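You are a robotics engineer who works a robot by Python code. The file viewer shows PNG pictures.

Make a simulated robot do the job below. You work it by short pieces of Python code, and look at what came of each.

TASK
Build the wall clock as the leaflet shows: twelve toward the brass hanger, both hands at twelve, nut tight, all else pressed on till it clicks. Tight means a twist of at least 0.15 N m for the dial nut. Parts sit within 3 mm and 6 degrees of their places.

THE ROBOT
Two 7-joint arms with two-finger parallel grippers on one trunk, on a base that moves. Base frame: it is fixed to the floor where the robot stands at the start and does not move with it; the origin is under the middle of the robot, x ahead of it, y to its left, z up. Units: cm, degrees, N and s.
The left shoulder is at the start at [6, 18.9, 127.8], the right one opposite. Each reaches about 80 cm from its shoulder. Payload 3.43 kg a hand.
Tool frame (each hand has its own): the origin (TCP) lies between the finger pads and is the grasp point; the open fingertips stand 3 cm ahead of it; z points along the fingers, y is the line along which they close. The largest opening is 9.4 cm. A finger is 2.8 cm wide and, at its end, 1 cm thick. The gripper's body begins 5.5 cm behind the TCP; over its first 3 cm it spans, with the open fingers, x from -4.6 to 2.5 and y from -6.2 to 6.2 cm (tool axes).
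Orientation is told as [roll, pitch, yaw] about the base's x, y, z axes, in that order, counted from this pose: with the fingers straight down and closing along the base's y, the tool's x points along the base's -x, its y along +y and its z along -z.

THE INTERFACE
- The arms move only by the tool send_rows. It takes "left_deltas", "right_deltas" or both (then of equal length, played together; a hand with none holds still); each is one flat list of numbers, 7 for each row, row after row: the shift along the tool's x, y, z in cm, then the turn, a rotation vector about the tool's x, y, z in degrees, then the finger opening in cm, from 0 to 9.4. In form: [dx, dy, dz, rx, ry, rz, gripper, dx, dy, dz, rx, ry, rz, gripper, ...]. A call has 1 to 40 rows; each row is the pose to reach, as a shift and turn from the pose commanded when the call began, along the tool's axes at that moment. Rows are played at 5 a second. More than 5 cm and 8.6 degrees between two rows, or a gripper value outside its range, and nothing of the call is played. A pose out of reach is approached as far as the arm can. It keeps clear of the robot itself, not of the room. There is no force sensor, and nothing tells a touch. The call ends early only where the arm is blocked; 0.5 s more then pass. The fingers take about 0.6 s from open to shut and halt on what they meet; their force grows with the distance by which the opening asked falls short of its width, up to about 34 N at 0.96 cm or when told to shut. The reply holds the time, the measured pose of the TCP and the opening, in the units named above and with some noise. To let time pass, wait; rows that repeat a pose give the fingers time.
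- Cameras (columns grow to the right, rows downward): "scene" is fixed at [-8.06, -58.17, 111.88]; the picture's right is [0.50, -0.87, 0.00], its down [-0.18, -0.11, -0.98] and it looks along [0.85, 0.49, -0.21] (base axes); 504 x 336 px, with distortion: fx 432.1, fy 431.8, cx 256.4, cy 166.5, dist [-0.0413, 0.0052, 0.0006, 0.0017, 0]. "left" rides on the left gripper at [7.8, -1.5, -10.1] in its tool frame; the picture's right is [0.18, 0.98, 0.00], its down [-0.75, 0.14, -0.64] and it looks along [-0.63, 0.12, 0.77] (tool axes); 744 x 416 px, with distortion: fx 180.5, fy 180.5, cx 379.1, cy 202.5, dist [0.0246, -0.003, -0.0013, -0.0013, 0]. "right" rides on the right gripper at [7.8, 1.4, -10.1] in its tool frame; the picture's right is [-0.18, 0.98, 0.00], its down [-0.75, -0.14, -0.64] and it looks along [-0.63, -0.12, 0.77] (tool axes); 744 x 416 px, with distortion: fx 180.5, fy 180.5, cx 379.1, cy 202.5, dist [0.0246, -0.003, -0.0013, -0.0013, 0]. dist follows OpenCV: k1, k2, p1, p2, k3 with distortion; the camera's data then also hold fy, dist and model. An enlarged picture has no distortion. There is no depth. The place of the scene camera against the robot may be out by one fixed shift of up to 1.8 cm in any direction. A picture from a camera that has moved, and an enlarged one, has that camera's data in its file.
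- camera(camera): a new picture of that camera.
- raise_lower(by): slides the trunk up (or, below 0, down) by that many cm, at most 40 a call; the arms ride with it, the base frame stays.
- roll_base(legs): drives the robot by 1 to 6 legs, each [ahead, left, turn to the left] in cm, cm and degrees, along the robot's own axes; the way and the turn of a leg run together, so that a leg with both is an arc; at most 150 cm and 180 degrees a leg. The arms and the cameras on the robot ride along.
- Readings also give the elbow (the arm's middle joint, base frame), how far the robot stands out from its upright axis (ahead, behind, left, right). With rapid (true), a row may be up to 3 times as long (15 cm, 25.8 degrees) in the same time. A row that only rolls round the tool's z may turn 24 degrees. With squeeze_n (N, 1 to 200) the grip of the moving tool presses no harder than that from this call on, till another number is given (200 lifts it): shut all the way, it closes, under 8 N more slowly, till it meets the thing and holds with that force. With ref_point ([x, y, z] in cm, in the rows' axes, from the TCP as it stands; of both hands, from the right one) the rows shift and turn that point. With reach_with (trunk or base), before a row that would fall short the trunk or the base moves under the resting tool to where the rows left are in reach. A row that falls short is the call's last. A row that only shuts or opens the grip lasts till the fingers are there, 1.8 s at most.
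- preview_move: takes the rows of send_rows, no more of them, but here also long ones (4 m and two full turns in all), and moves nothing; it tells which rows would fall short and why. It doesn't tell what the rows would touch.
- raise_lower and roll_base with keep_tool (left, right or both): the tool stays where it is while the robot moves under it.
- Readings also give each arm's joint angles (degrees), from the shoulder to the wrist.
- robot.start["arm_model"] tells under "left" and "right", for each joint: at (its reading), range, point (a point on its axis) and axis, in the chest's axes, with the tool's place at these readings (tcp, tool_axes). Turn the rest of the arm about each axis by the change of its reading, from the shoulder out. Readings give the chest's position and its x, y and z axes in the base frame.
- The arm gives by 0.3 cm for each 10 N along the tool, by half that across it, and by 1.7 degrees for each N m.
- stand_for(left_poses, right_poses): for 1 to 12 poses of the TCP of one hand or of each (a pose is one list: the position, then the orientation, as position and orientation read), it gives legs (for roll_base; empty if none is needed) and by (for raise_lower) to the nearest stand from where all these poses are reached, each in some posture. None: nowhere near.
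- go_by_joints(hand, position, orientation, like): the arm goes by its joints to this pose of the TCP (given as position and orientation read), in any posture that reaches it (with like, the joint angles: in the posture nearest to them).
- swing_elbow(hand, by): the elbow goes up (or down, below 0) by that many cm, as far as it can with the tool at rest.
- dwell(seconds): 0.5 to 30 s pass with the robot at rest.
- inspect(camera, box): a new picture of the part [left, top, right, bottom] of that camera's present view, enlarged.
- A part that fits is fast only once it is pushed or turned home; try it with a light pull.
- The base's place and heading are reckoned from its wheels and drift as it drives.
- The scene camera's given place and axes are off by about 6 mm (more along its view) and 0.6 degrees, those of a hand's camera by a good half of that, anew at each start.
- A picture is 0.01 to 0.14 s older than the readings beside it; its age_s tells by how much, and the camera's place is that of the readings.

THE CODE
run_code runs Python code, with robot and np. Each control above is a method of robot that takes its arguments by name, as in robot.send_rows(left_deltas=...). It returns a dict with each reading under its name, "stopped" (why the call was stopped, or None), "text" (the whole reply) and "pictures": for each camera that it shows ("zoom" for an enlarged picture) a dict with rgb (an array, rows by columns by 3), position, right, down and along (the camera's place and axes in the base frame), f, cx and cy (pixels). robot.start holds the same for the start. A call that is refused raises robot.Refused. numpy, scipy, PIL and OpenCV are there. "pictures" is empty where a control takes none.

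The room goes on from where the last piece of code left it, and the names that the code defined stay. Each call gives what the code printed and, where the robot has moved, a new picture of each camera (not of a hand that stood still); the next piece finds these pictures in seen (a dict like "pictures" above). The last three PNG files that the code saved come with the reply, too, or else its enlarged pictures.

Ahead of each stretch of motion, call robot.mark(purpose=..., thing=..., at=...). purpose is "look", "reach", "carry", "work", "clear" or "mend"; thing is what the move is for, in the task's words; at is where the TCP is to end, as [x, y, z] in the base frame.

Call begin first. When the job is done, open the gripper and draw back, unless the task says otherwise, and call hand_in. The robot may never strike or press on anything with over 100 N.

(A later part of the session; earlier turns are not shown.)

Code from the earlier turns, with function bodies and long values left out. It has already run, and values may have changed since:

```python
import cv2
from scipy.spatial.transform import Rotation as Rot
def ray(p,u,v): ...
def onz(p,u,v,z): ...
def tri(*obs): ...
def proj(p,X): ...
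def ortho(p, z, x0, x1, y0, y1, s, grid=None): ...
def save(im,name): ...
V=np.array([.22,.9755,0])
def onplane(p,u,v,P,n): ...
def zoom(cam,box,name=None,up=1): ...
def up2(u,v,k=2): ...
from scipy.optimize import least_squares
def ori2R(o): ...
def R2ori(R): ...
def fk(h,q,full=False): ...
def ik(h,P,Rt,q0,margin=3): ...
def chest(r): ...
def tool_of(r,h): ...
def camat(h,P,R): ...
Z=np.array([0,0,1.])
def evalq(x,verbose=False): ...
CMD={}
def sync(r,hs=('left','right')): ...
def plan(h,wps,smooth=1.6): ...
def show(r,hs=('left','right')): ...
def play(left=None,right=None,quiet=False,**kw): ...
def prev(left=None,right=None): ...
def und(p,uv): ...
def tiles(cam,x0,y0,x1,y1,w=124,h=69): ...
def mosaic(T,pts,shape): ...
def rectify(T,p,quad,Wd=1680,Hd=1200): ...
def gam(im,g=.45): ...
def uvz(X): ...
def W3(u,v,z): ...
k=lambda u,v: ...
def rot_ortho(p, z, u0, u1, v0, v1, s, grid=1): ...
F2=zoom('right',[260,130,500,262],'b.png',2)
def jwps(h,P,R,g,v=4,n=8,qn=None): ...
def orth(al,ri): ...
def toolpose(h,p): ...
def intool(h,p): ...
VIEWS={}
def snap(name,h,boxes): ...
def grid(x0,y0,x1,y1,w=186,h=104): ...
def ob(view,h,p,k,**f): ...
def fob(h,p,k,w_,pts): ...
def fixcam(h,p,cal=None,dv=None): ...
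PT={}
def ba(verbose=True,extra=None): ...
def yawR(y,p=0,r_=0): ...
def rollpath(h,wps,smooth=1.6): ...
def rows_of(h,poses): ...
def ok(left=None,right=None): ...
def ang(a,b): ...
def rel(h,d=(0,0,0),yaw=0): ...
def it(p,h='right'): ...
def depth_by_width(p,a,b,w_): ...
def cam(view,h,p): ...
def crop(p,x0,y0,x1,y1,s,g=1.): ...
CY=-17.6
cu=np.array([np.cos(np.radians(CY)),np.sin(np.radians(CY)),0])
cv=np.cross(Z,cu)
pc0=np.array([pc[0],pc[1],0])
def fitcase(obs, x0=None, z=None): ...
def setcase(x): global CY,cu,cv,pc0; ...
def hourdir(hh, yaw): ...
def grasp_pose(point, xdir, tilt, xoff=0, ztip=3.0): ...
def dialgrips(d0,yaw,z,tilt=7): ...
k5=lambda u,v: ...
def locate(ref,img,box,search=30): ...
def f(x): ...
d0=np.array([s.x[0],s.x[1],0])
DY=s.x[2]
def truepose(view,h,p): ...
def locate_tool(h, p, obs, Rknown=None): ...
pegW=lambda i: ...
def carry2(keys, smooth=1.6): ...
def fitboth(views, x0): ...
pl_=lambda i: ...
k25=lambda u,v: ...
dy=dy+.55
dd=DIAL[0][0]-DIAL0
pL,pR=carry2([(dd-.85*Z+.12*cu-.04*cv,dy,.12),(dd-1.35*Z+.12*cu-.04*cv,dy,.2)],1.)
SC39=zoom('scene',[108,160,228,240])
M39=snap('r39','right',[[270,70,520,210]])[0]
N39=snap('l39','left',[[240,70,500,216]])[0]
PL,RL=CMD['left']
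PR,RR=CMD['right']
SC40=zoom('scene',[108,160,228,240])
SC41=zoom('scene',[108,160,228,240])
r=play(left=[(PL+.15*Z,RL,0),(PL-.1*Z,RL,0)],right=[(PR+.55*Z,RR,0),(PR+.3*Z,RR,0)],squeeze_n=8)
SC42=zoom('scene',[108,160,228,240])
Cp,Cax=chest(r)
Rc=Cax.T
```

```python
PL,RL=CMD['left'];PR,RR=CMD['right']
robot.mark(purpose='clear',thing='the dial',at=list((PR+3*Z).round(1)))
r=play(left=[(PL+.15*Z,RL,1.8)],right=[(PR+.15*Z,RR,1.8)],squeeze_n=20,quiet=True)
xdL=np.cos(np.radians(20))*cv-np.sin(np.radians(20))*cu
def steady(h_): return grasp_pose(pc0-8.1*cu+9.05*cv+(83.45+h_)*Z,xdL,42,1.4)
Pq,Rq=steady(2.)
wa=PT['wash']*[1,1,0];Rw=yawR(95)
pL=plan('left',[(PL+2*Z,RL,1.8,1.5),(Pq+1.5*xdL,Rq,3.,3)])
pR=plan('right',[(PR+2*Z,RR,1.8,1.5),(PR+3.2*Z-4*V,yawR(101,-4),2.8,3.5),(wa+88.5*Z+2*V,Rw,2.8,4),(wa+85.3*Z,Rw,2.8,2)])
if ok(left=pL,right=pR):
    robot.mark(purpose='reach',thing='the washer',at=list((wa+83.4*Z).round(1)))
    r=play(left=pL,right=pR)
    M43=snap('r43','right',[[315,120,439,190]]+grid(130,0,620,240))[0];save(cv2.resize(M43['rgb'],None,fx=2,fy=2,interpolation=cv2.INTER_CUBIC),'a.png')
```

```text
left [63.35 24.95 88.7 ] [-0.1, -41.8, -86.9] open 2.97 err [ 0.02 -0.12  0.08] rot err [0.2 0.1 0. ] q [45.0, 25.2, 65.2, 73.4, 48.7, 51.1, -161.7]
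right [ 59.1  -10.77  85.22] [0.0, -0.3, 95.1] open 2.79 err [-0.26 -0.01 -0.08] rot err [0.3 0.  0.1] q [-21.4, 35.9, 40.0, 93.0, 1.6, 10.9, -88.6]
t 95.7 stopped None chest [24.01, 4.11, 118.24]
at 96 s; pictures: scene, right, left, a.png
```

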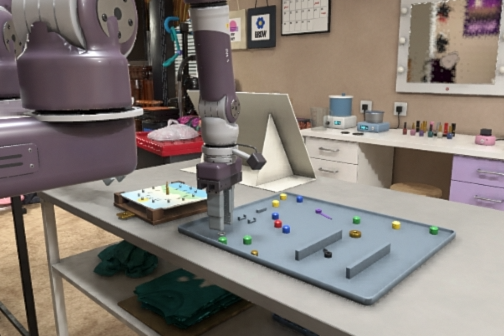

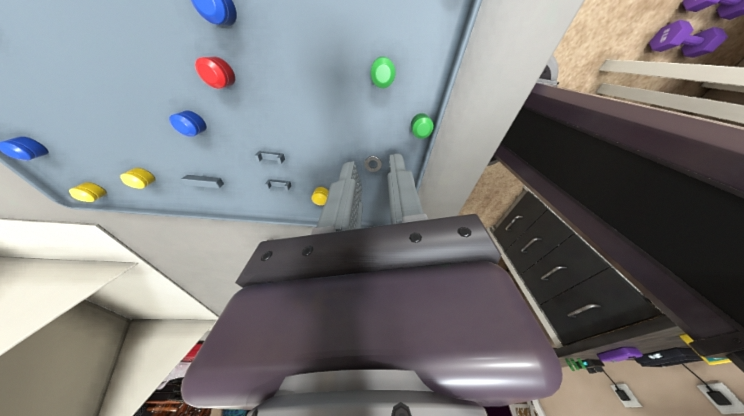

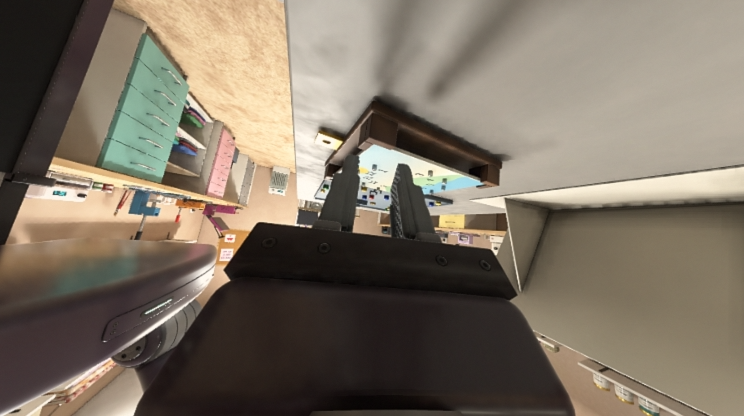

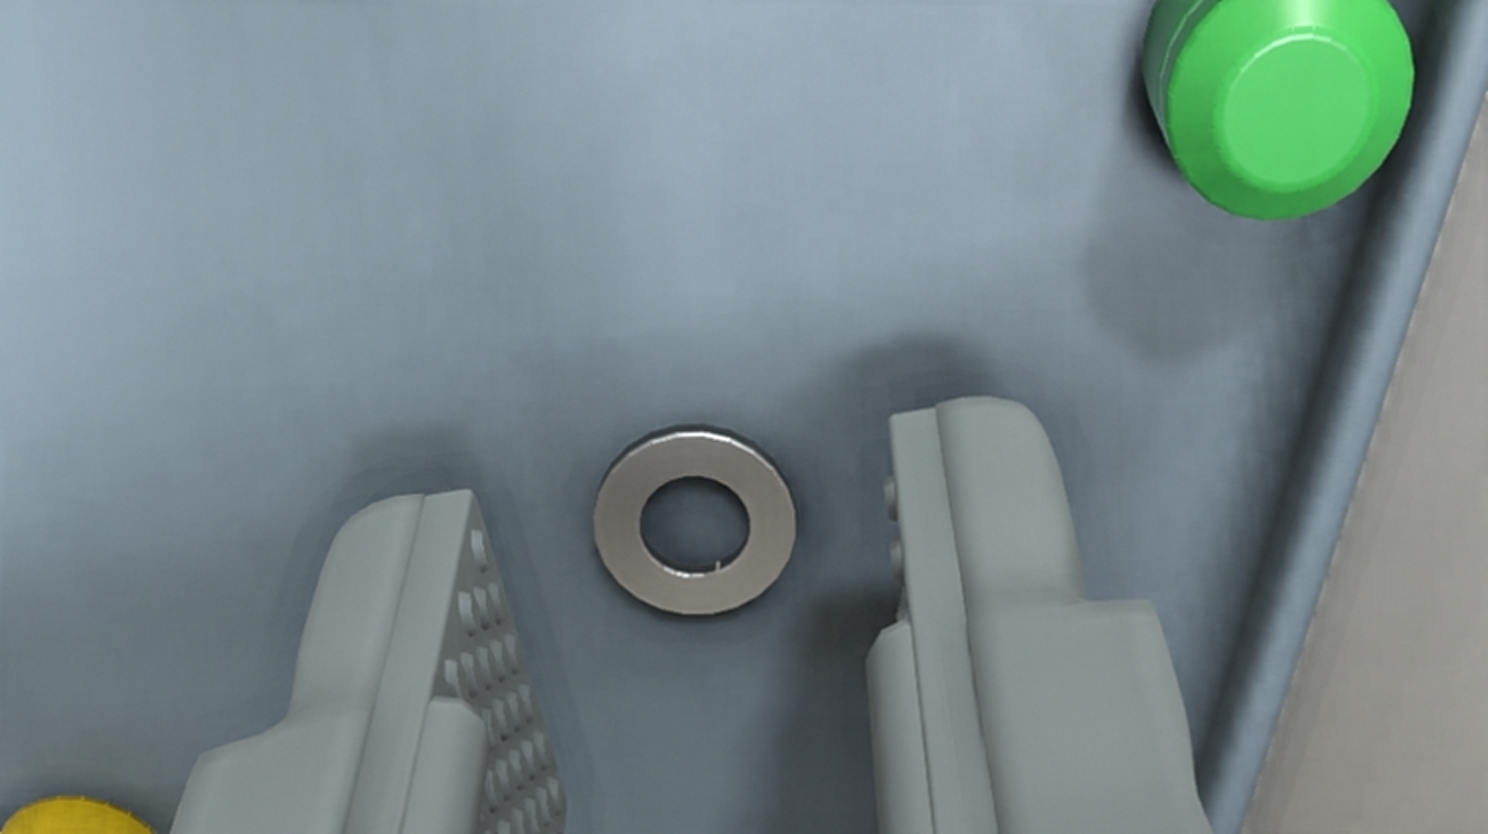

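```python
ob('r43','right',M43,2,wash=(695,526),g1=(1295,112))
fob('right',M43,2,2.79,{(1,1):(891,416),(1,-1):(472,490)})
ba(False)
Pt,Rt=truepose('r43','right',M43);print('true',Pt.round(2),'cmd',CMD['right'][0].round(2),'wash',PT['wash'].round(2))
c=it(M43);zt_=Pt[2]-PT['wash'][2];w0=onz(c,*up2(695,526),zt_);print(w0.round(2),'dia',np.linalg.norm(onz(c,*up2(594,526),zt_)-onz(c,*up2(796,522),zt_)),'hole',np.linalg.norm(onz(c,*up2(640,526),zt_)-onz(c,*up2(750,524),zt_)))
P,R=CMD['right'];Pw=P+R@np.array([w0[0],w0[1],0]);Pw[2]=83.33+(P[2]-Pt[2])
r=play(right=plan('right',[(Pw+.5*Z,R,2.5,1.),(Pw,R,2.5,.35)]))
M44=snap('r44','right',[[315,130,439,200]])[0]
SC44=zoom('scene',[180,205,264,261])
save(np.hstack([M44['rgb'],cv2.resize(SC44['rgb'],(626,417))]),'a.png')
```

```text
left [ 0.2  -0.04 -0.09 -0.38  0.25  0.09] +- [0.03 0.04 0.06 0.13 0.11 0.1 ]
right [ 0.26  0.23 -0.68 -0.36  0.48  0.11] +- [0.03 0.05 0.05 0.15 0.11 0.09]
scene [-0.02  0.23  0.73  0.29 -0.32  0.09] +- [0.16 0.22 0.13 0.14 0.1  0.12]
finger [-0.05  0.08  0.  ] cost 57.4 n 419
true [ 59.19 -10.86  85.3 ] cmd [ 59.36 -10.76  85.3 ] wash [ 59.39 -10.73  80.59]
[-0.11 -0.22  4.71] dia 1.6027788264405756 hole 0.8730294469504603
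right [ 59.46 -10.82  83.46] [0.1, -0.2, 95.1] open 2.47 err [-0.1  -0.19  0.13] rot err [0.2 0.1 0.1] q [-21.4, 39.3, 40.2, 90.3, 1.3, 10.1, -88.2]
t 96.7 stopped None chest [23.97, 4.14, 118.25]
at 97 s; pictures: scene, right, a.png
```

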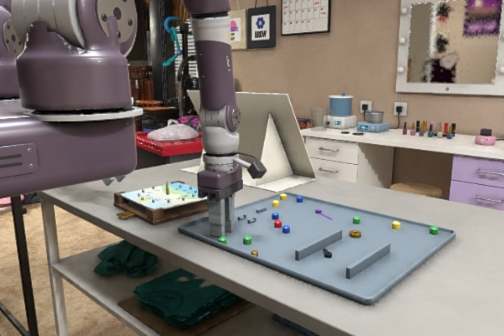

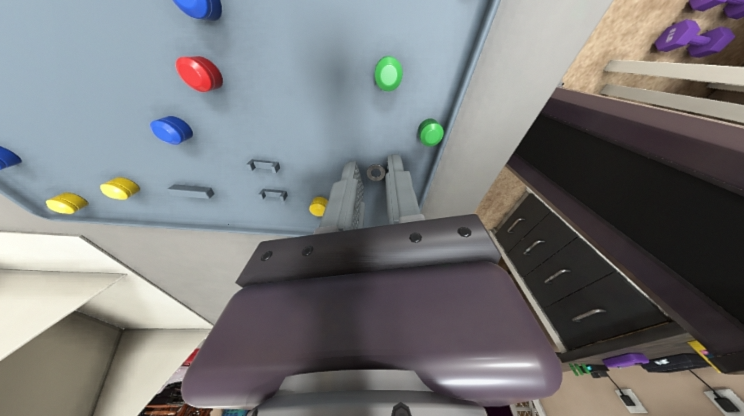

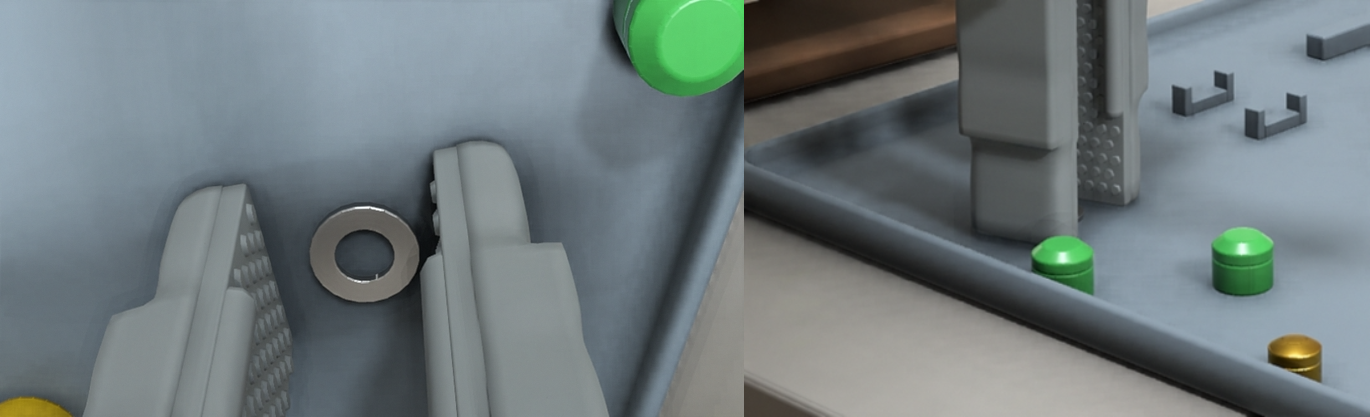

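```python
def ring_fit(p,h,mask_fn,box):
    x0,y0,x1,y1=box;return None
c=it(M44)
for zz in(2.8,2.9,3.0): print(zz,onz(c,364.5,255.5,zz).round(2),round(np.linalg.norm(onz(c,310,256,zz)-onz(c,419,254,zz)),3))
save(crop(M44,220,130,480,320,5),'a.png')
print(toolpose('right',M44)[0])
G1=[(PT['g1'],None)]
```

```text
2.8 [0.03 0.11 2.8 ] 1.573
2.9 [-0.03  0.09  2.9 ] 1.584
3.0 [-0.09  0.08  3.  ] 1.596
[ 59.28771896 -10.77252254  83.42577174]
at 97 s; pictures: a.png
```

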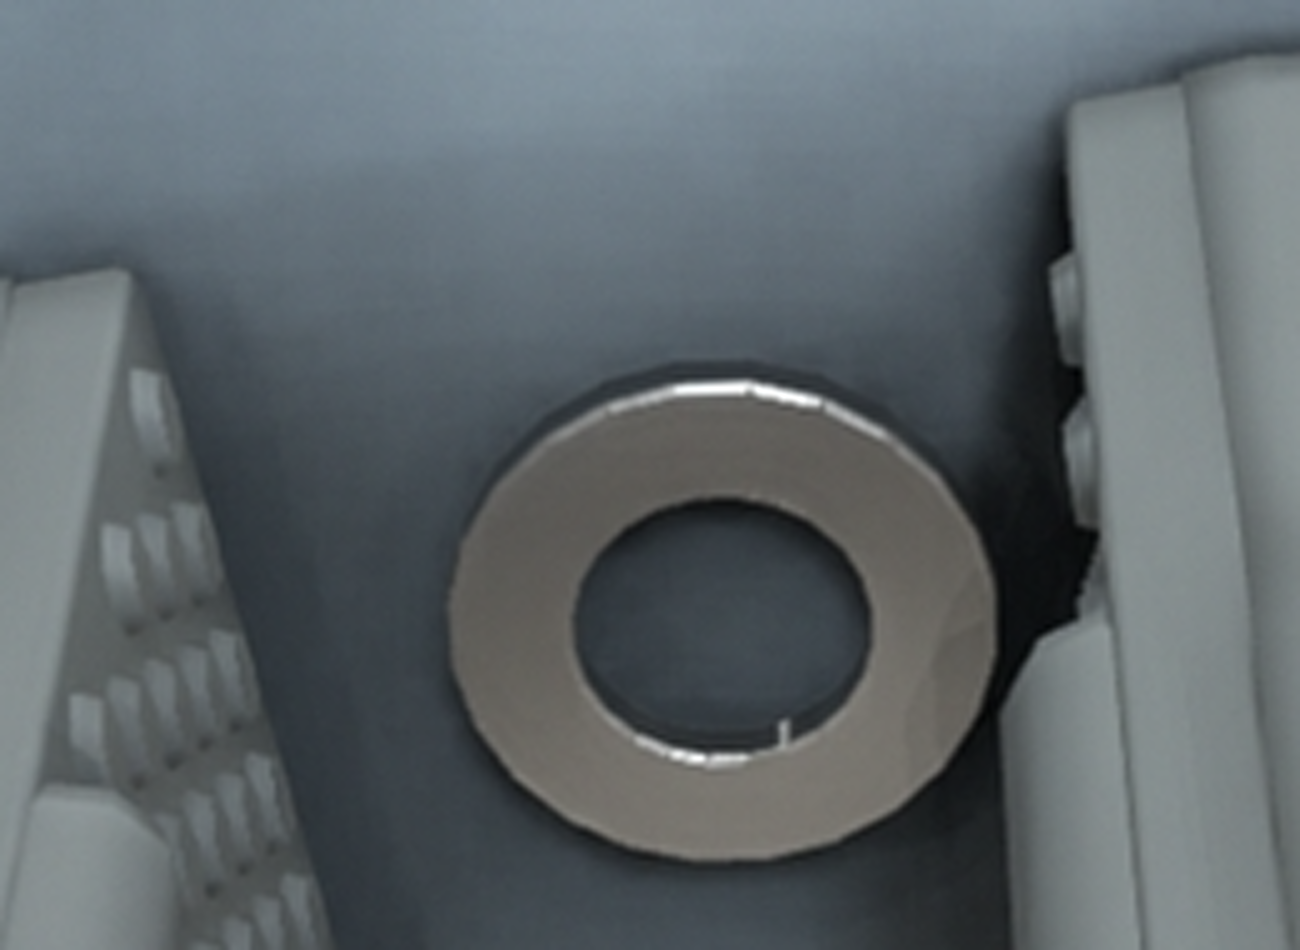

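```python
Pw=Pw-.04*Z
r=play(right=[(Pw,R,0)],squeeze_n=12)
M45=snap('r45','right',[[315,130,439,200]])[0]
robot.mark(purpose='carry',thing='the washer',at=list((pc0+86.3*Z).round(1)))
if r['right_opening']>1.3:
    r=play(right=plan('right',[(Pw+1.5*Z,R,0,.7)]))
M46=snap('r46','right',[[315,130,439,200]])[0]
save(np.vstack([crop(M45,220,130,480,320,4),crop(M46,220,130,480,320,4)]),'a.png')
```

```text
right [ 59.51 -10.81  83.46] [0.0, 0.1, 95.0] open 1.43 err [-0.05 -0.18  0.17] rot err [-0.1 -0.  -0. ] q [-21.5, 39.4, 40.1, 90.2, 0.2, 10.2, -87.0]
t 97.9 stopped None chest [23.87, 4.06, 118.32]
right [ 59.43 -10.63  84.73] [0.1, 0.1, 95.0] open 1.43 err [-0.13  0.   -0.06] rot err [-0.1  0.1 -0. ] q [-21.8, 37.1, 39.9, 91.9, -0.1, 11.1, -86.5]
t 99.2 stopped None chest [23.9, 4.08, 118.31]
at 99 s; pictures: scene, right, a.png
```

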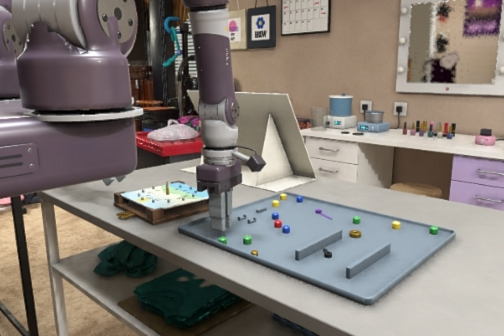

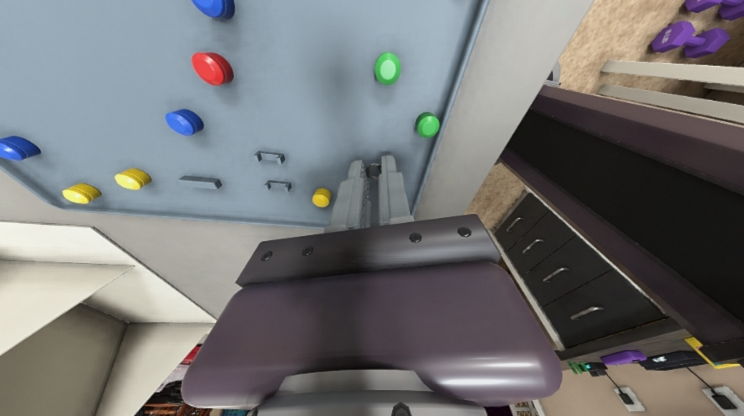

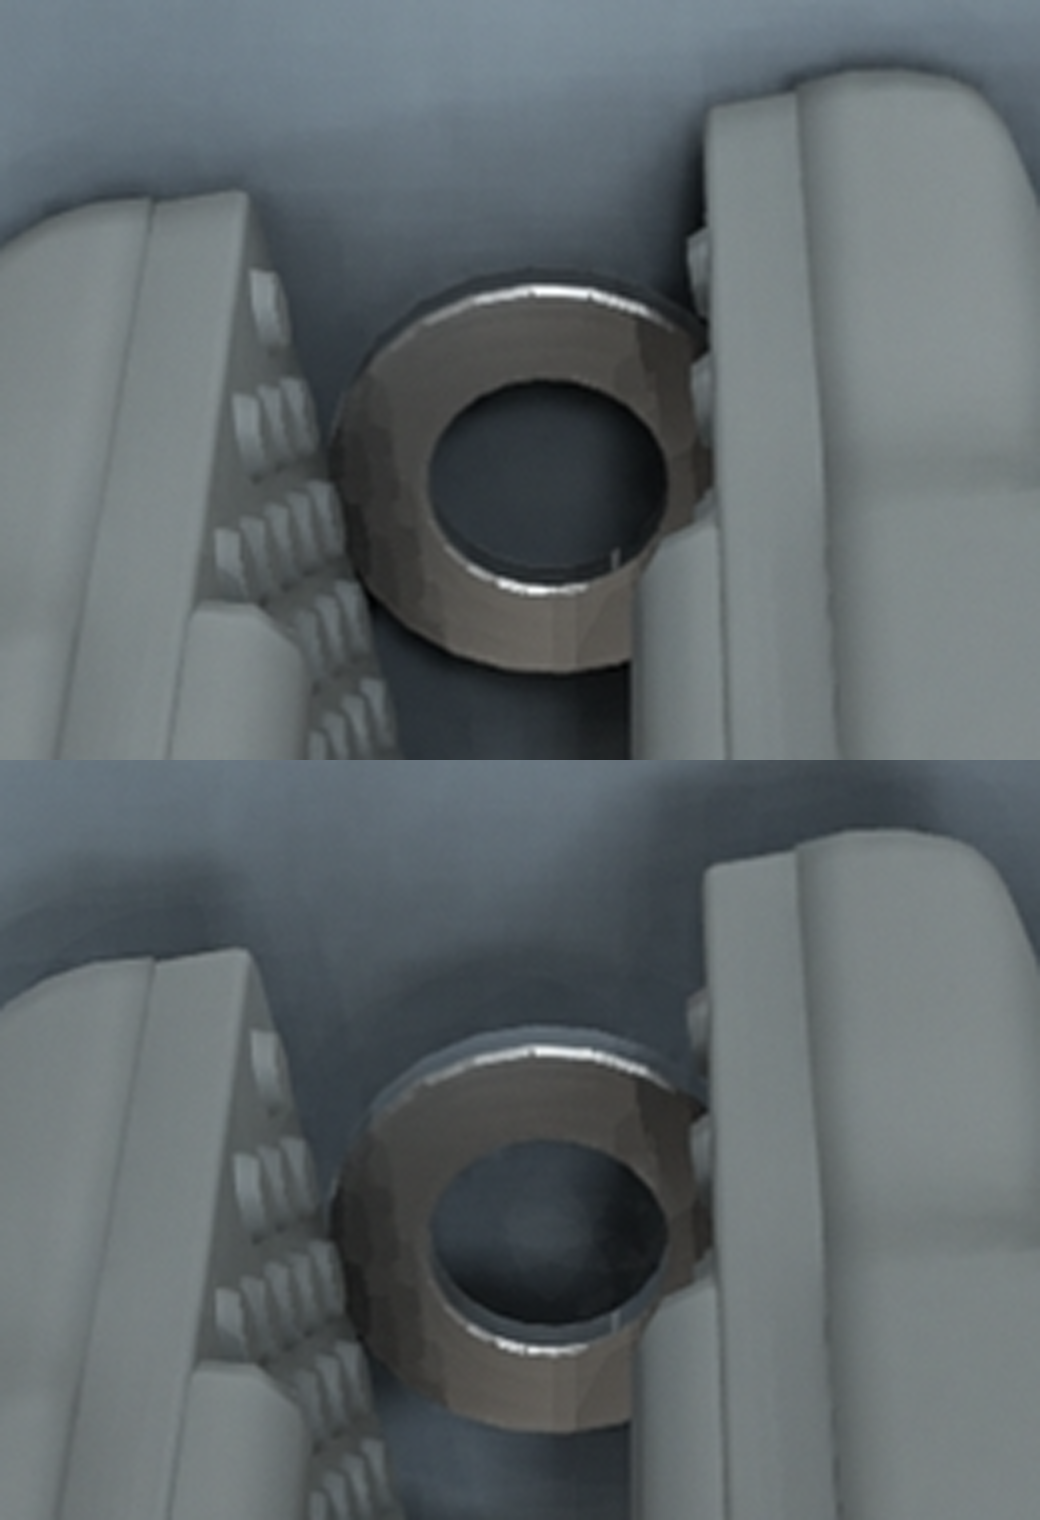

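```python
wt=onz(it(M46),356.7,251.,2.86);print(wt)
sh=np.array([68.66,11.52,0])
Ph=sh-R@np.array([wt[0],wt[1],0])+91.3*Z
P,R=CMD['right']
pR=plan('right',[(P+4.5*Z+2*V,R,0,3),(Ph+.8*Z-6*V,R,0,3.5),(Ph,R,0,2.5)])
r=play(right=pR)
M47=snap('r47','right',[[315,130,439,200],[250,90,500,230]])[0];save(cv2.resize(M47['rgb'],None,fx=2,fy=2,interpolation=cv2.INTER_CUBIC),'a.png')
M47b=VIEWS['r47']['T'][1];save(cv2.resize(M47b['rgb'],None,fx=2,fy=2,interpolation=cv2.INTER_CUBIC),'b.png')
N47=snap('l47','left',[[315,150,439,220]])[0];save(cv2.resize(N47['rgb'],None,fx=2,fy=2,interpolation=cv2.INTER_CUBIC),'c.png')
```

```text
[8.73325735e-02 1.34340025e-03 2.86000000e+00]
right [68.67 11.68 91.16] [0.1, 0.2, 95.0] open 1.43 err [ 0.02  0.07 -0.14] rot err [-0.2  0.1 -0. ] q [-45.6, 56.3, 17.7, 60.1, 0.0, 45.9, -62.7]
t 101.9 stopped None chest [23.91, 4.05, 118.24]
at 102 s; pictures: scene, right, a.png, b.png, c.png
```

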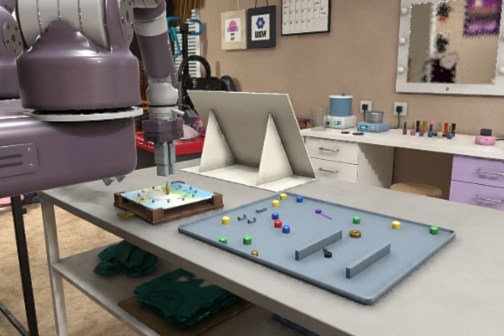

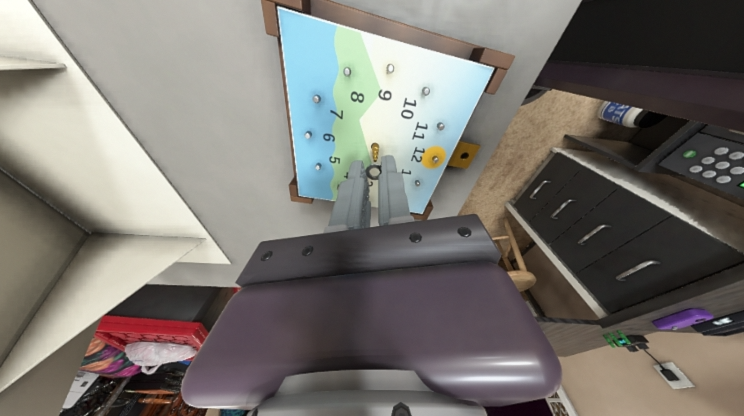

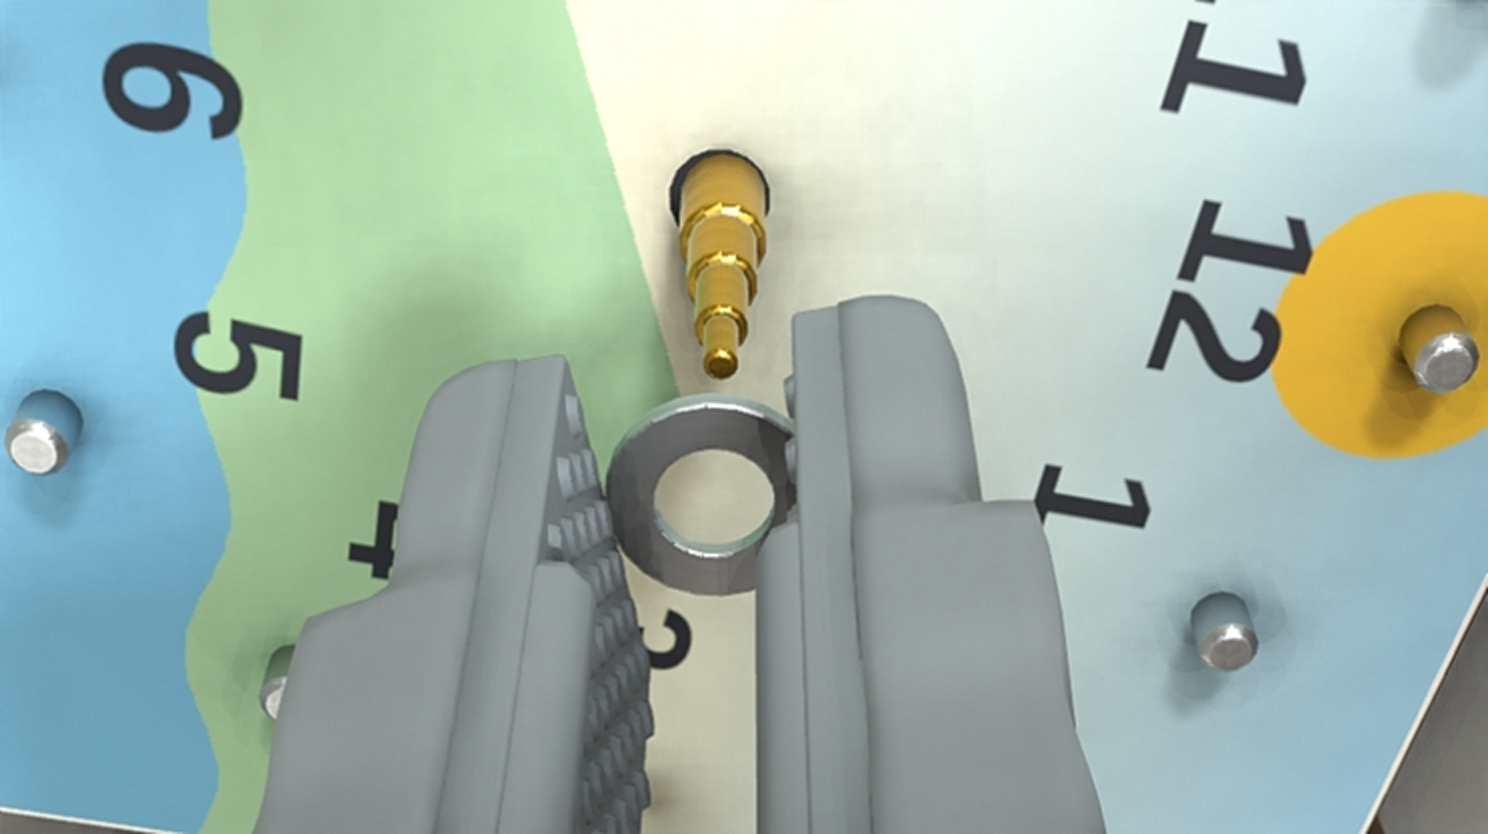

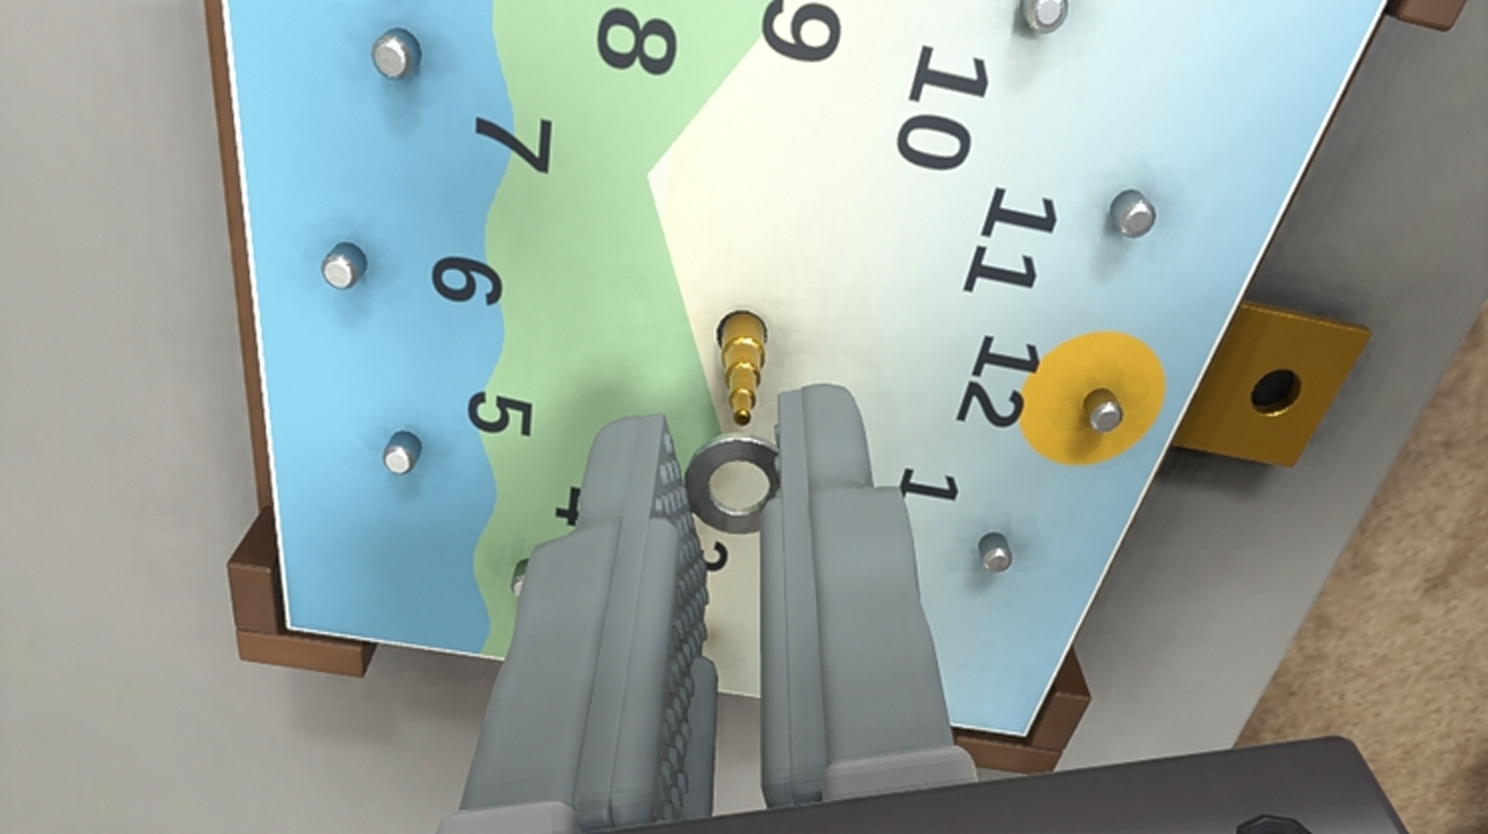

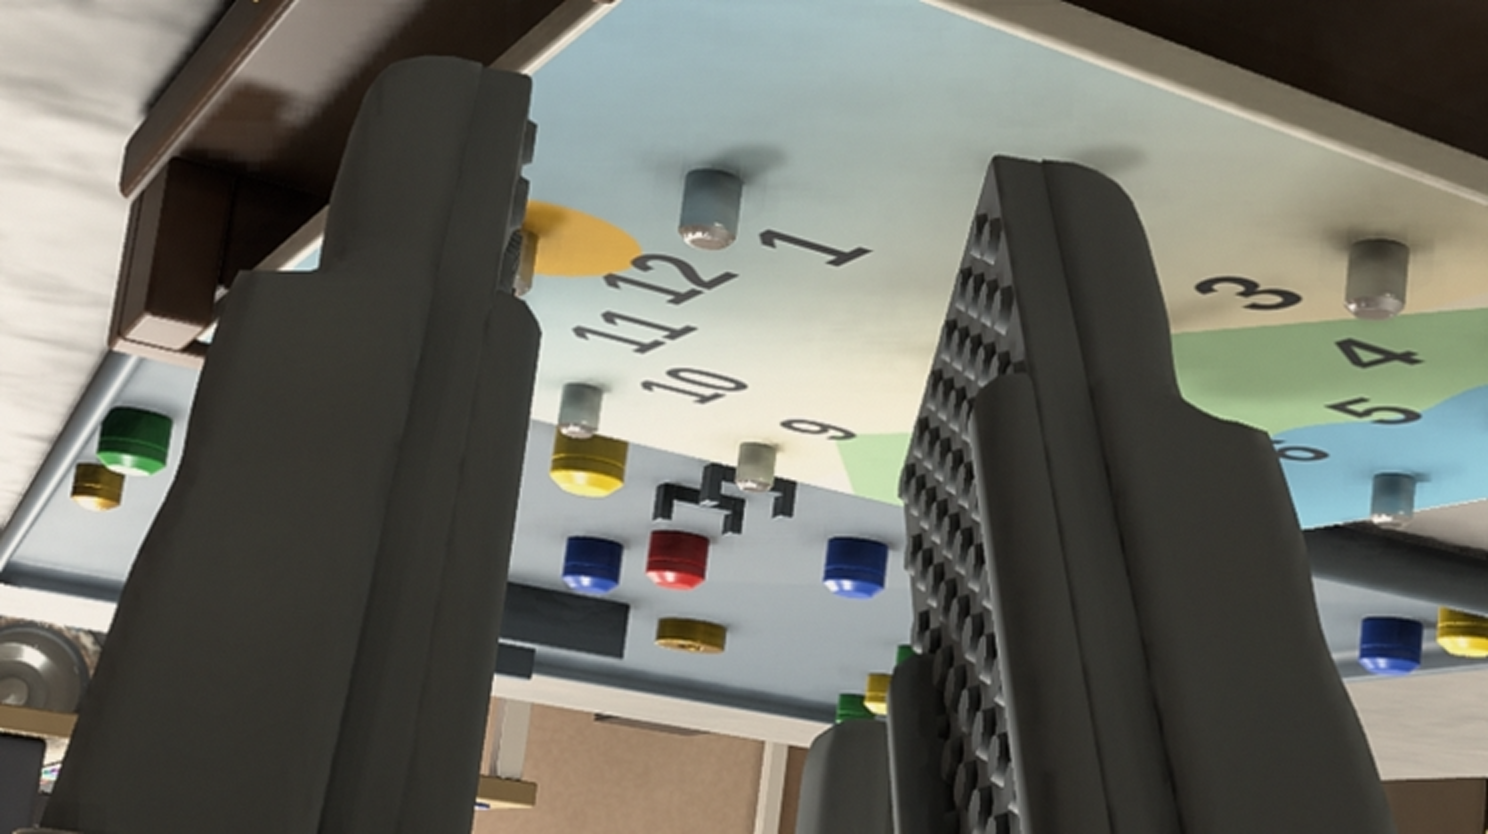

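```python
def plane_img(T,O,Rm,ext,s,z=0.):
    # picture of the plane of a frame (origin O, axes Rm); rows = local x (toward 6), columns = local y (toward 3)
    n=int(2*ext*s)+1;g=(np.arange(n)-n//2)/s;aa,bb=np.meshgrid(g,g,indexing='ij')
    pts=O+np.stack([aa.ravel(),bb.ravel(),np.full(aa.size,z)],1)@Rm.T
    return mosaic(T if isinstance(T,list) else [T],pts,(n,n))
Rz_=lambda y:Rot.from_euler('z',y,degrees=True).as_matrix()
SS=40;EXT=8.6
REF=plane_img([cam('r1','right',F2)],d0+82.68*Z,Rz_(DY),EXT,SS)
def dark(im):
    g=im.astype(np.float32).max(2);bg=cv2.morphologyEx(g,cv2.MORPH_CLOSE,np.ones((15,15),np.uint8))
    return cv2.GaussianBlur(np.clip(1-g/(bg+5),0,1),(0,0),1.2)
REFD=dark(REF)
NUM={i:4.72*hourdir(i,0) for i in range(1,13)}
def match_nums(T,O,Rm,search=16):
    D=dark(plane_img(T,O,Rm,EXT,SS));n=D.shape[0];out=[]
    for i,l in NUM.items():
        r0=int(round(l[0]*SS))+n//2;c0=int(round(l[1]*SS))+n//2;hh=27;hw=38 if i>9 else 22
        t=REFD[r0-hh:r0+hh+1,c0-hw:c0+hw+1];s_=D[r0-hh-search:r0+hh+1+search,c0-hw-search:c0+hw+1+search]
        m=cv2.matchTemplate(s_,t,cv2.TM_CCOEFF_NORMED);j,k_=np.unravel_index(m.argmax(),m.shape)
        if m[j,k_]<.85 or not(0<j<2*search and 0<k_<2*search): continue
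        sub=lambda a,b,c:.5*(a-c)/(a-2*b+c)
        out.append((i,np.array([j-search+sub(*m[j-1:j+2,k_]),k_-search+sub(*m[j,k_-1:k_+2]),0])/SS,m[j,k_]))
    return out
ZF=83.12
def dial_pose(T,h='right',verbose=True,sz=.08):
    # returns dial origin and yaw in the world as seen by this camera's stated pose
    C=[fixcam(h,t) for t in T];x=np.array([pc0[0],pc0[1],ZF,CY]);c0=C[0]
    for itn in range(3):
        ms=match_nums(C,x[:3],Rz_(x[3]),24 if itn==0 else 8)
        if len(ms)<2: print('few numerals',len(ms));return None
        dirs=np.array([x[:3]+Rz_(x[3])@(NUM[i]+d)-c0['position'] for i,d,_ in ms])
        def f(y):
            Wp=np.array([y[:3]+Rz_(y[3])@NUM[i] for i,_,_ in ms]);hit=c0['position']+dirs*((y[2]-c0['position'][2])/dirs[:,2])[:,None]
            return np.r_[((hit-Wp)[:,:2]/.02).ravel(),(y[2]-ZF)/sz,(y[3]-CY)/.5]
        s=least_squares(f,x,loss='soft_l1');x=s.x
    if verbose: print('dial',x.round(2),'numerals',[m[0] for m in ms],'rms',(np.sqrt((s.fun[:-2]**2).mean())*.02).round(3))
    return x
T47=snap('r47c','right',grid(270,20,510,225))
x=dial_pose(T47,sz=.3)
Pt,Rt=toolpose('right',T47[0]);print('centre in tool',(Rt.T@(x[:3]-Pt)).round(2))
c=fixcam('right',M47)
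for nm,uv,zz in(('tip',(720,365),3.4),('bush top',(723,235),1.25),('base',(722,197),0)):
    X=onz(c,*up2(*uv),x[2]+zz);print(nm,(Rt.T@(X-Pt)).round(2))
save(np.hstack([REF,plane_img([fixcam('right',t) for t in T47],x[:3],Rz_(x[3]),EXT,SS)]),'a.png')
```

```text
dial [ 68.6   11.6   83.26 -16.68] numerals [1, 5, 6, 7, 8, 9, 10, 11, 12] rms 0.001
centre in tool [0.15 0.08 7.95]
tip [0.3  0.07 4.55]
bush top [0.39 0.1  6.7 ]
base [0.2  0.04 7.95]
at 102 s; pictures: a.png
```

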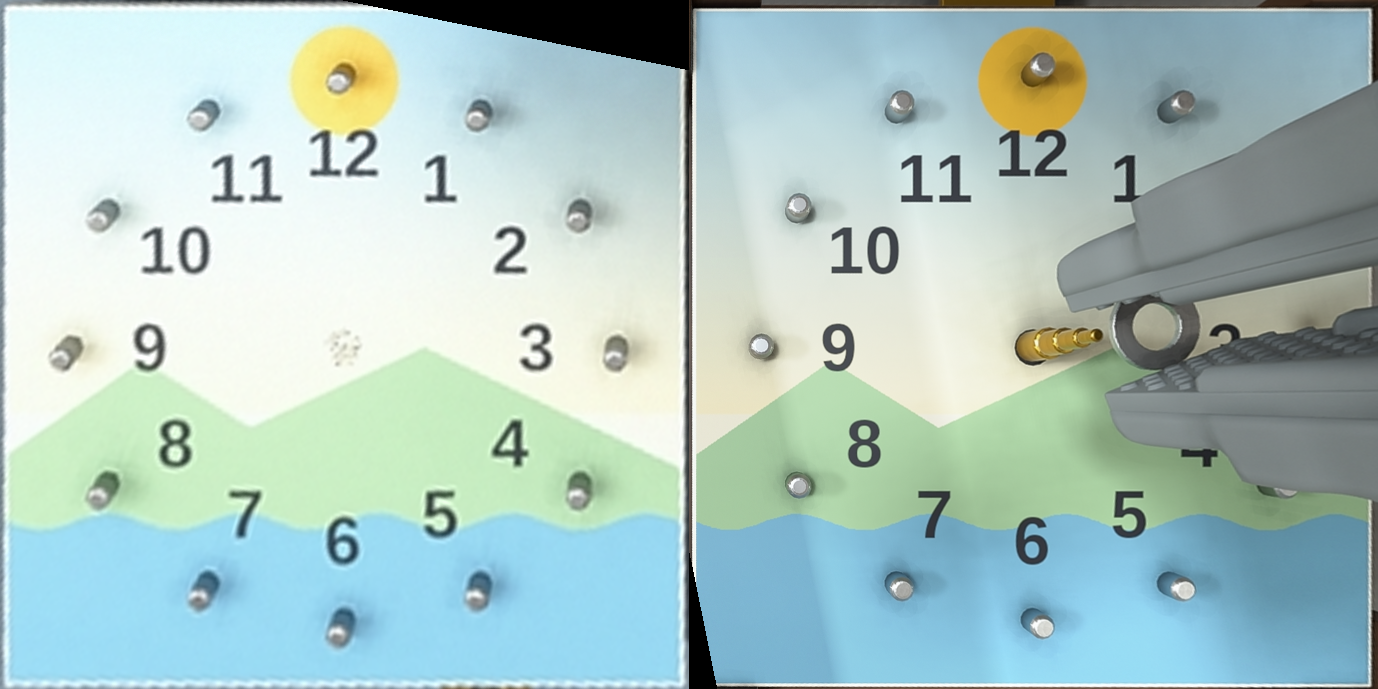

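```python
c=fixcam('right',M47b);obs={7:(393,59),6:(340,271),5:(399,460),10:(1049,12),11:(1139,217),12:(1108,418),1:(1000,558)}
ci=fixcam('right',M47);L_={}
for i,uv in obs.items(): L_[i]=Rz_(x[3]).T@(onz(c,*up2(*uv),x[2]+.68)-x[:3])
def f(y): return np.concatenate([(L_[i]-(np.r_[y[0],y[1],0]+y[3]*hourdir(i,y[2])))[:2] for i in L_])
s=least_squares(f,[0,0,0,6.8]);print(s.x.round(3),np.abs(s.fun).max().round(3))
pim=plane_img([fixcam('right',t) for t in T47],x[:3],Rz_(x[3]),1.5,200)
save(pim,'a.png')
# heights on the shaft, taking it as upright over its base
for nm,uv in(('bush',(723,237)),('hour',(722,281)),('minute',(721,326)),('tip',(720,365))):
    base=x[:3]+Rz_(x[3])@np.array([.07,0,0])
    zz=np.linspace(0,4,401);e=np.linalg.norm(proj(ci,base+zz[:,None]*Z)-up2(*uv),axis=1);print(nm,zz[e.argmin()],e.min().round(1))
```

```text
[ 0.06  -0.075  0.047  6.772] 0.043
bush 0.79 2.2
hour 1.6600000000000001 2.2
minute 2.49 2.1
tip 3.17 2.1
at 102 s; pictures: a.png
```

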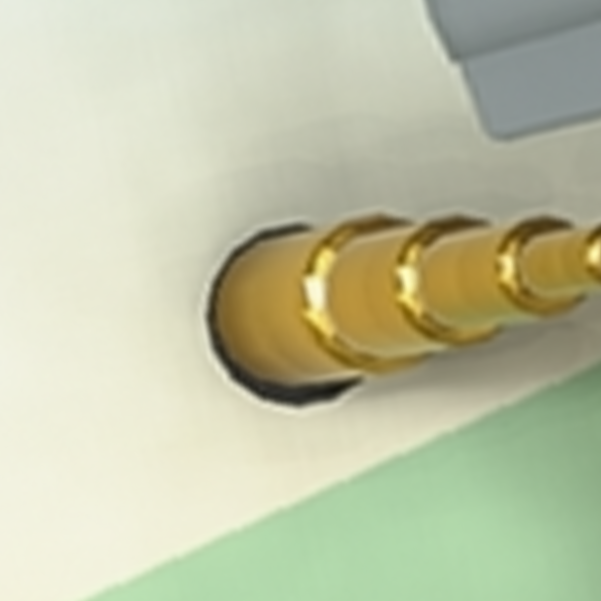

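```python
TOFF=np.array([.07,-.025,0]);SHL=np.array([.04,-.02,0]);ZF=83.2
setcase([*(x[:2]),x[3]])
def in_tool(T,x,local,h='right'):
    Pt,Rt=toolpose(h,T[0]);return Rt.T@(x[:3]+Rz_(x[3])@local-Pt),Rt
def correction(T,x,local,held,h='right'):
    # world shift that brings the held point (tool frame) over the dial point
    Pt,Rt=toolpose(h,T[0]);return (x[:3]+Rz_(x[3])@local)-(Pt+Rt@held)
d=correction(T47,x,SHL,wt);print(d.round(2))
P,R=CMD['right'];Pn=P+d*[1,1,0]
zface=P[2]+d[2]-.14   # commanded height at which the tips meet the dial
r=play(right=plan('right',[(Pn-.8*Z,R,0,.8),(Pn*[1,1,0]+(zface+.14+1.35)*Z,R,0,.7)]))
T48=snap('r48','right',grid(270,40,510,225));x=dial_pose(T48,sz=.3)
M48=zoom('right',[315,130,439,200],'a.png',2)
print(correction(T48,x,SHL,wt).round(2))
```

```text
[-0.04 -0.11 -5.09]
right [68.46 11.4  87.51] [0.1, 0.2, 95.0] open 1.43 err [-0.15 -0.1  -0.05] rot err [-0.2  0.1 -0. ] q [-45.5, 60.6, 18.7, 58.1, 0.0, 42.6, -62.9]
t 103.7 stopped None chest [23.92, 4.07, 118.24]
dial [ 68.52  11.62  83.16 -16.63] numerals [5, 6, 7, 8, 9, 10, 11, 12] rms 0.002
[ 0.14  0.18 -1.37]
at 104 s; pictures: scene, right, a.png
```

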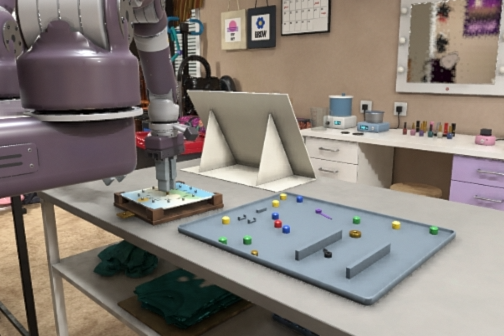

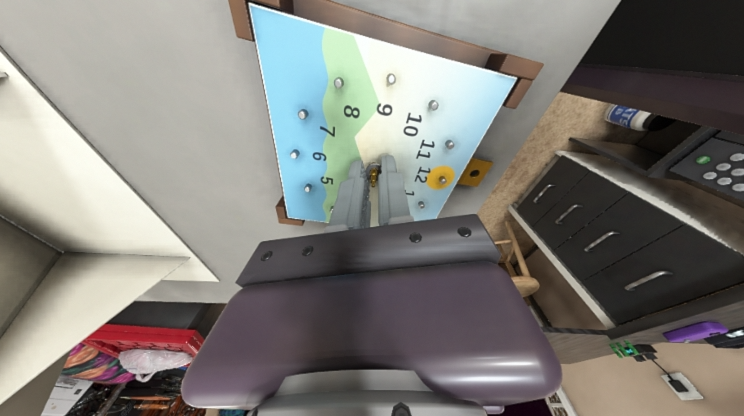

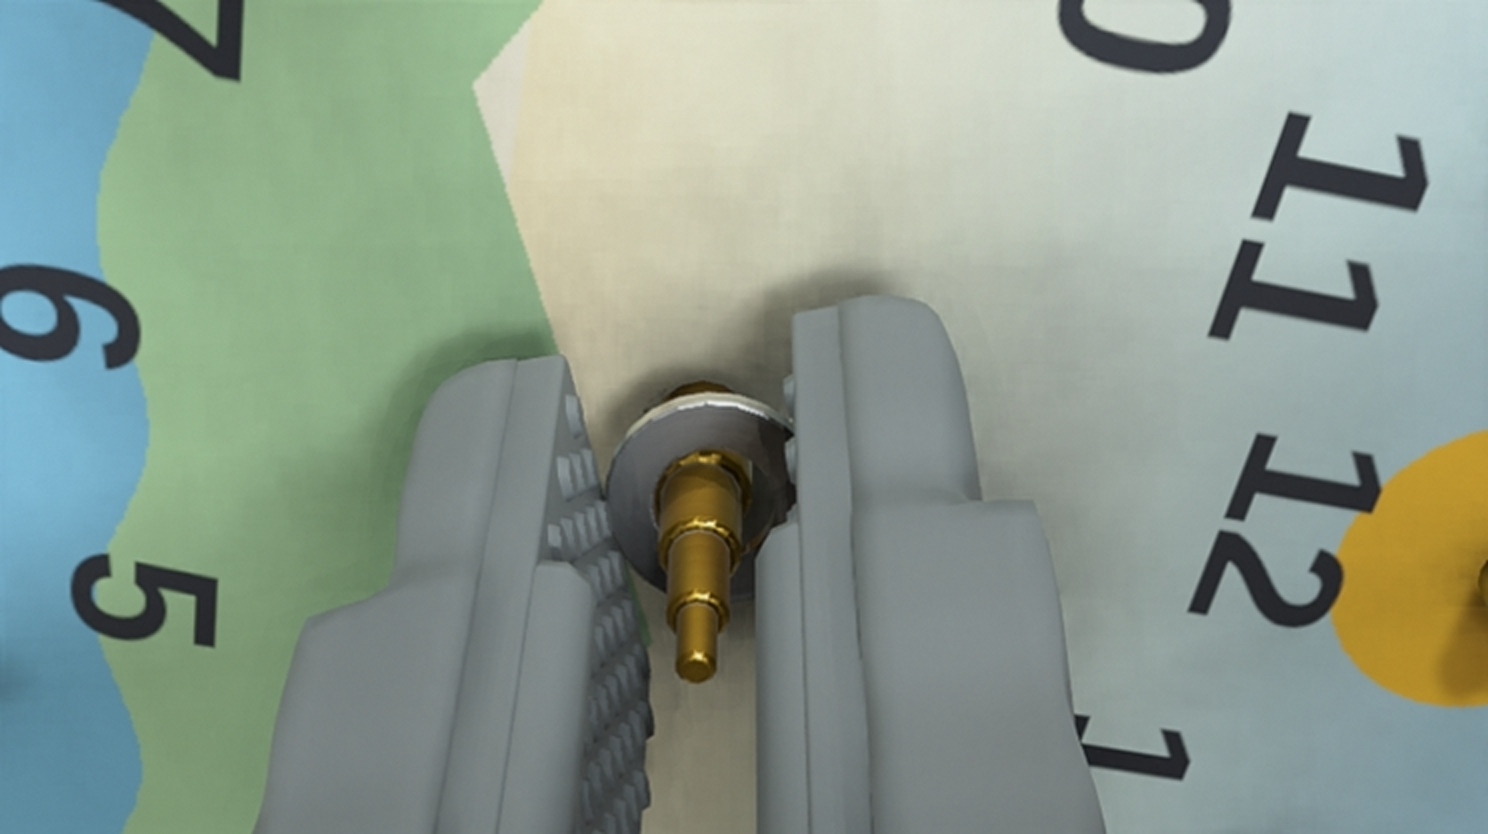

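```python
d=correction(T48,x,SHL,wt)
P,R=CMD['right'];Pn=P+d*[1,1,0]*.9-.25*Z
r=play(right=[((P+Pn)/2,R,0),(Pn,R,0)])
T49=snap('r49','right',grid(270,40,510,225));x=dial_pose(T49,sz=.3)
M49=zoom('right',[315,130,439,200],'a.png',2)
d=correction(T49,x,SHL,wt);print(d.round(2),(R.T@d).round(2))
```

```text
right [68.65 11.73 87.21] [0.1, 0.2, 95.0] open 1.43 err [-0.09  0.08 -0.1 ] rot err [-0.2  0.1 -0. ] q [-45.5, 61.5, 18.2, 57.2, 0.0, 43.1, -62.9]
t 104.5 stopped None chest [23.92, 4.06, 118.24]
dial [ 68.56  11.7   83.26 -16.77] numerals [1, 5, 6, 7, 8, 9, 10, 11, 12] rms 0.002
[-0.01  0.01 -1.19] [-0.01  0.01  1.19]
at 105 s; pictures: scene, a.png
```

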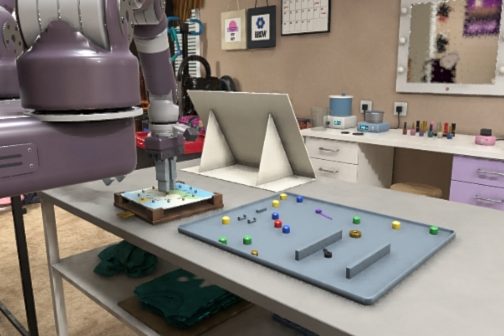

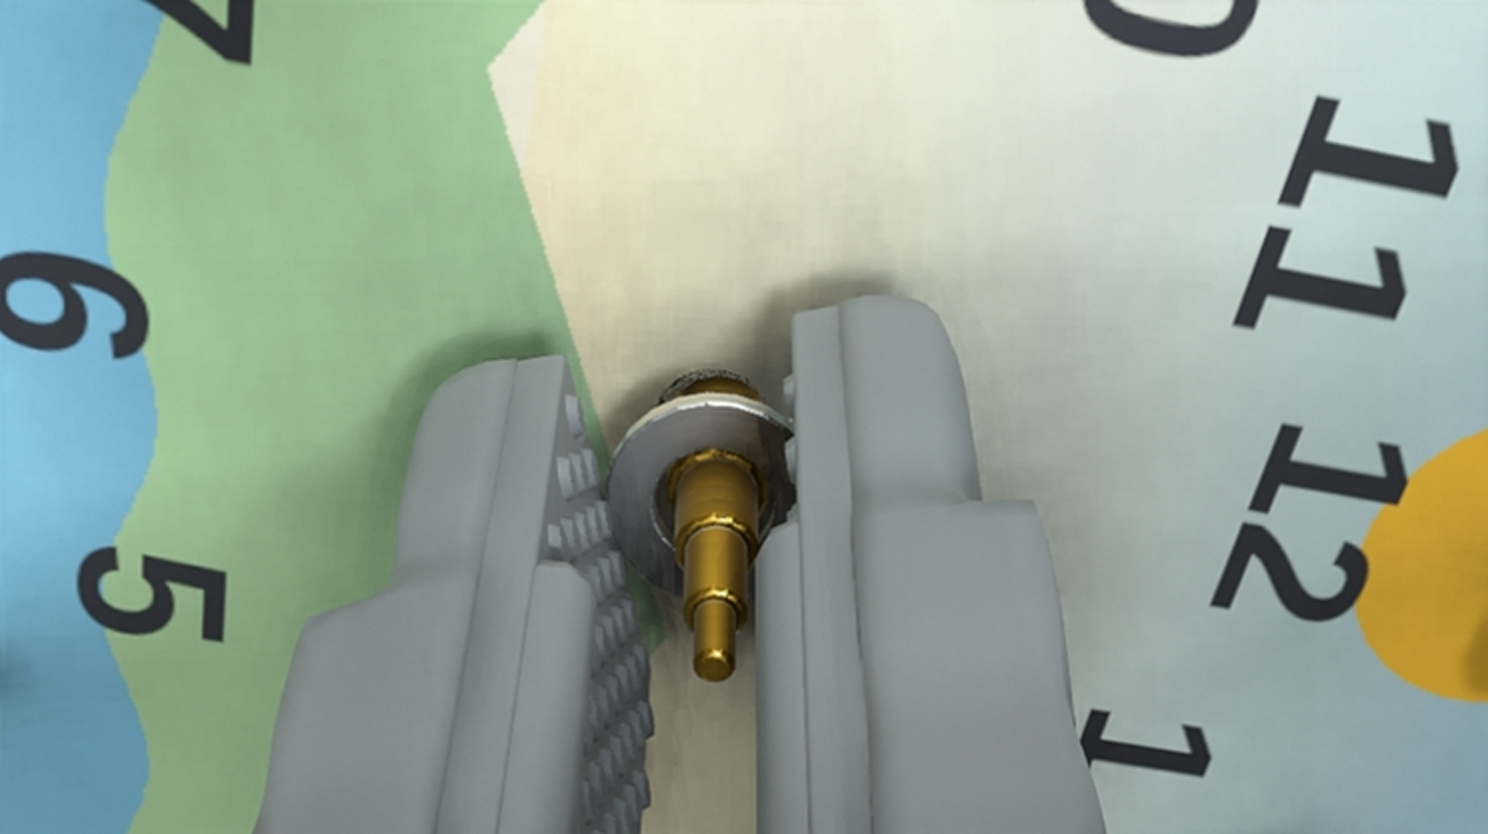

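```python
P,R=CMD['right']
r=play(right=[(P-z_*Z,R,0) for z_ in(.2,.45,.7,.95)],squeeze_n=3)
T50=snap('r50','right',grid(270,40,510,225));x=dial_pose(T50,sz=.3)
M50=zoom('right',[315,130,439,200],'a.png',2)
d=correction(T50,x,SHL,wt);print(d.round(2),(R.T@d).round(2))
SC50=zoom('scene',[125,165,209,221],'b.png',2)
```

```text
right [68.66 11.59 86.27] [0.2, 0.2, 95.1] open 1.47 err [-0.08 -0.06 -0.09] rot err [-0.2  0.2  0.1] q [-45.4, 63.1, 18.1, 56.2, 0.0, 42.7, -62.9]
t 105.6 stopped None chest [23.92, 4.06, 118.24]
dial [ 68.71  11.67  83.21 -16.69] numerals [1, 5, 6, 7, 8, 9, 10, 11, 12] rms 0.003
[-0.07  0.06 -0.21] [-0.07  0.06  0.21]
at 106 s; pictures: scene, right, a.png, b.png
```

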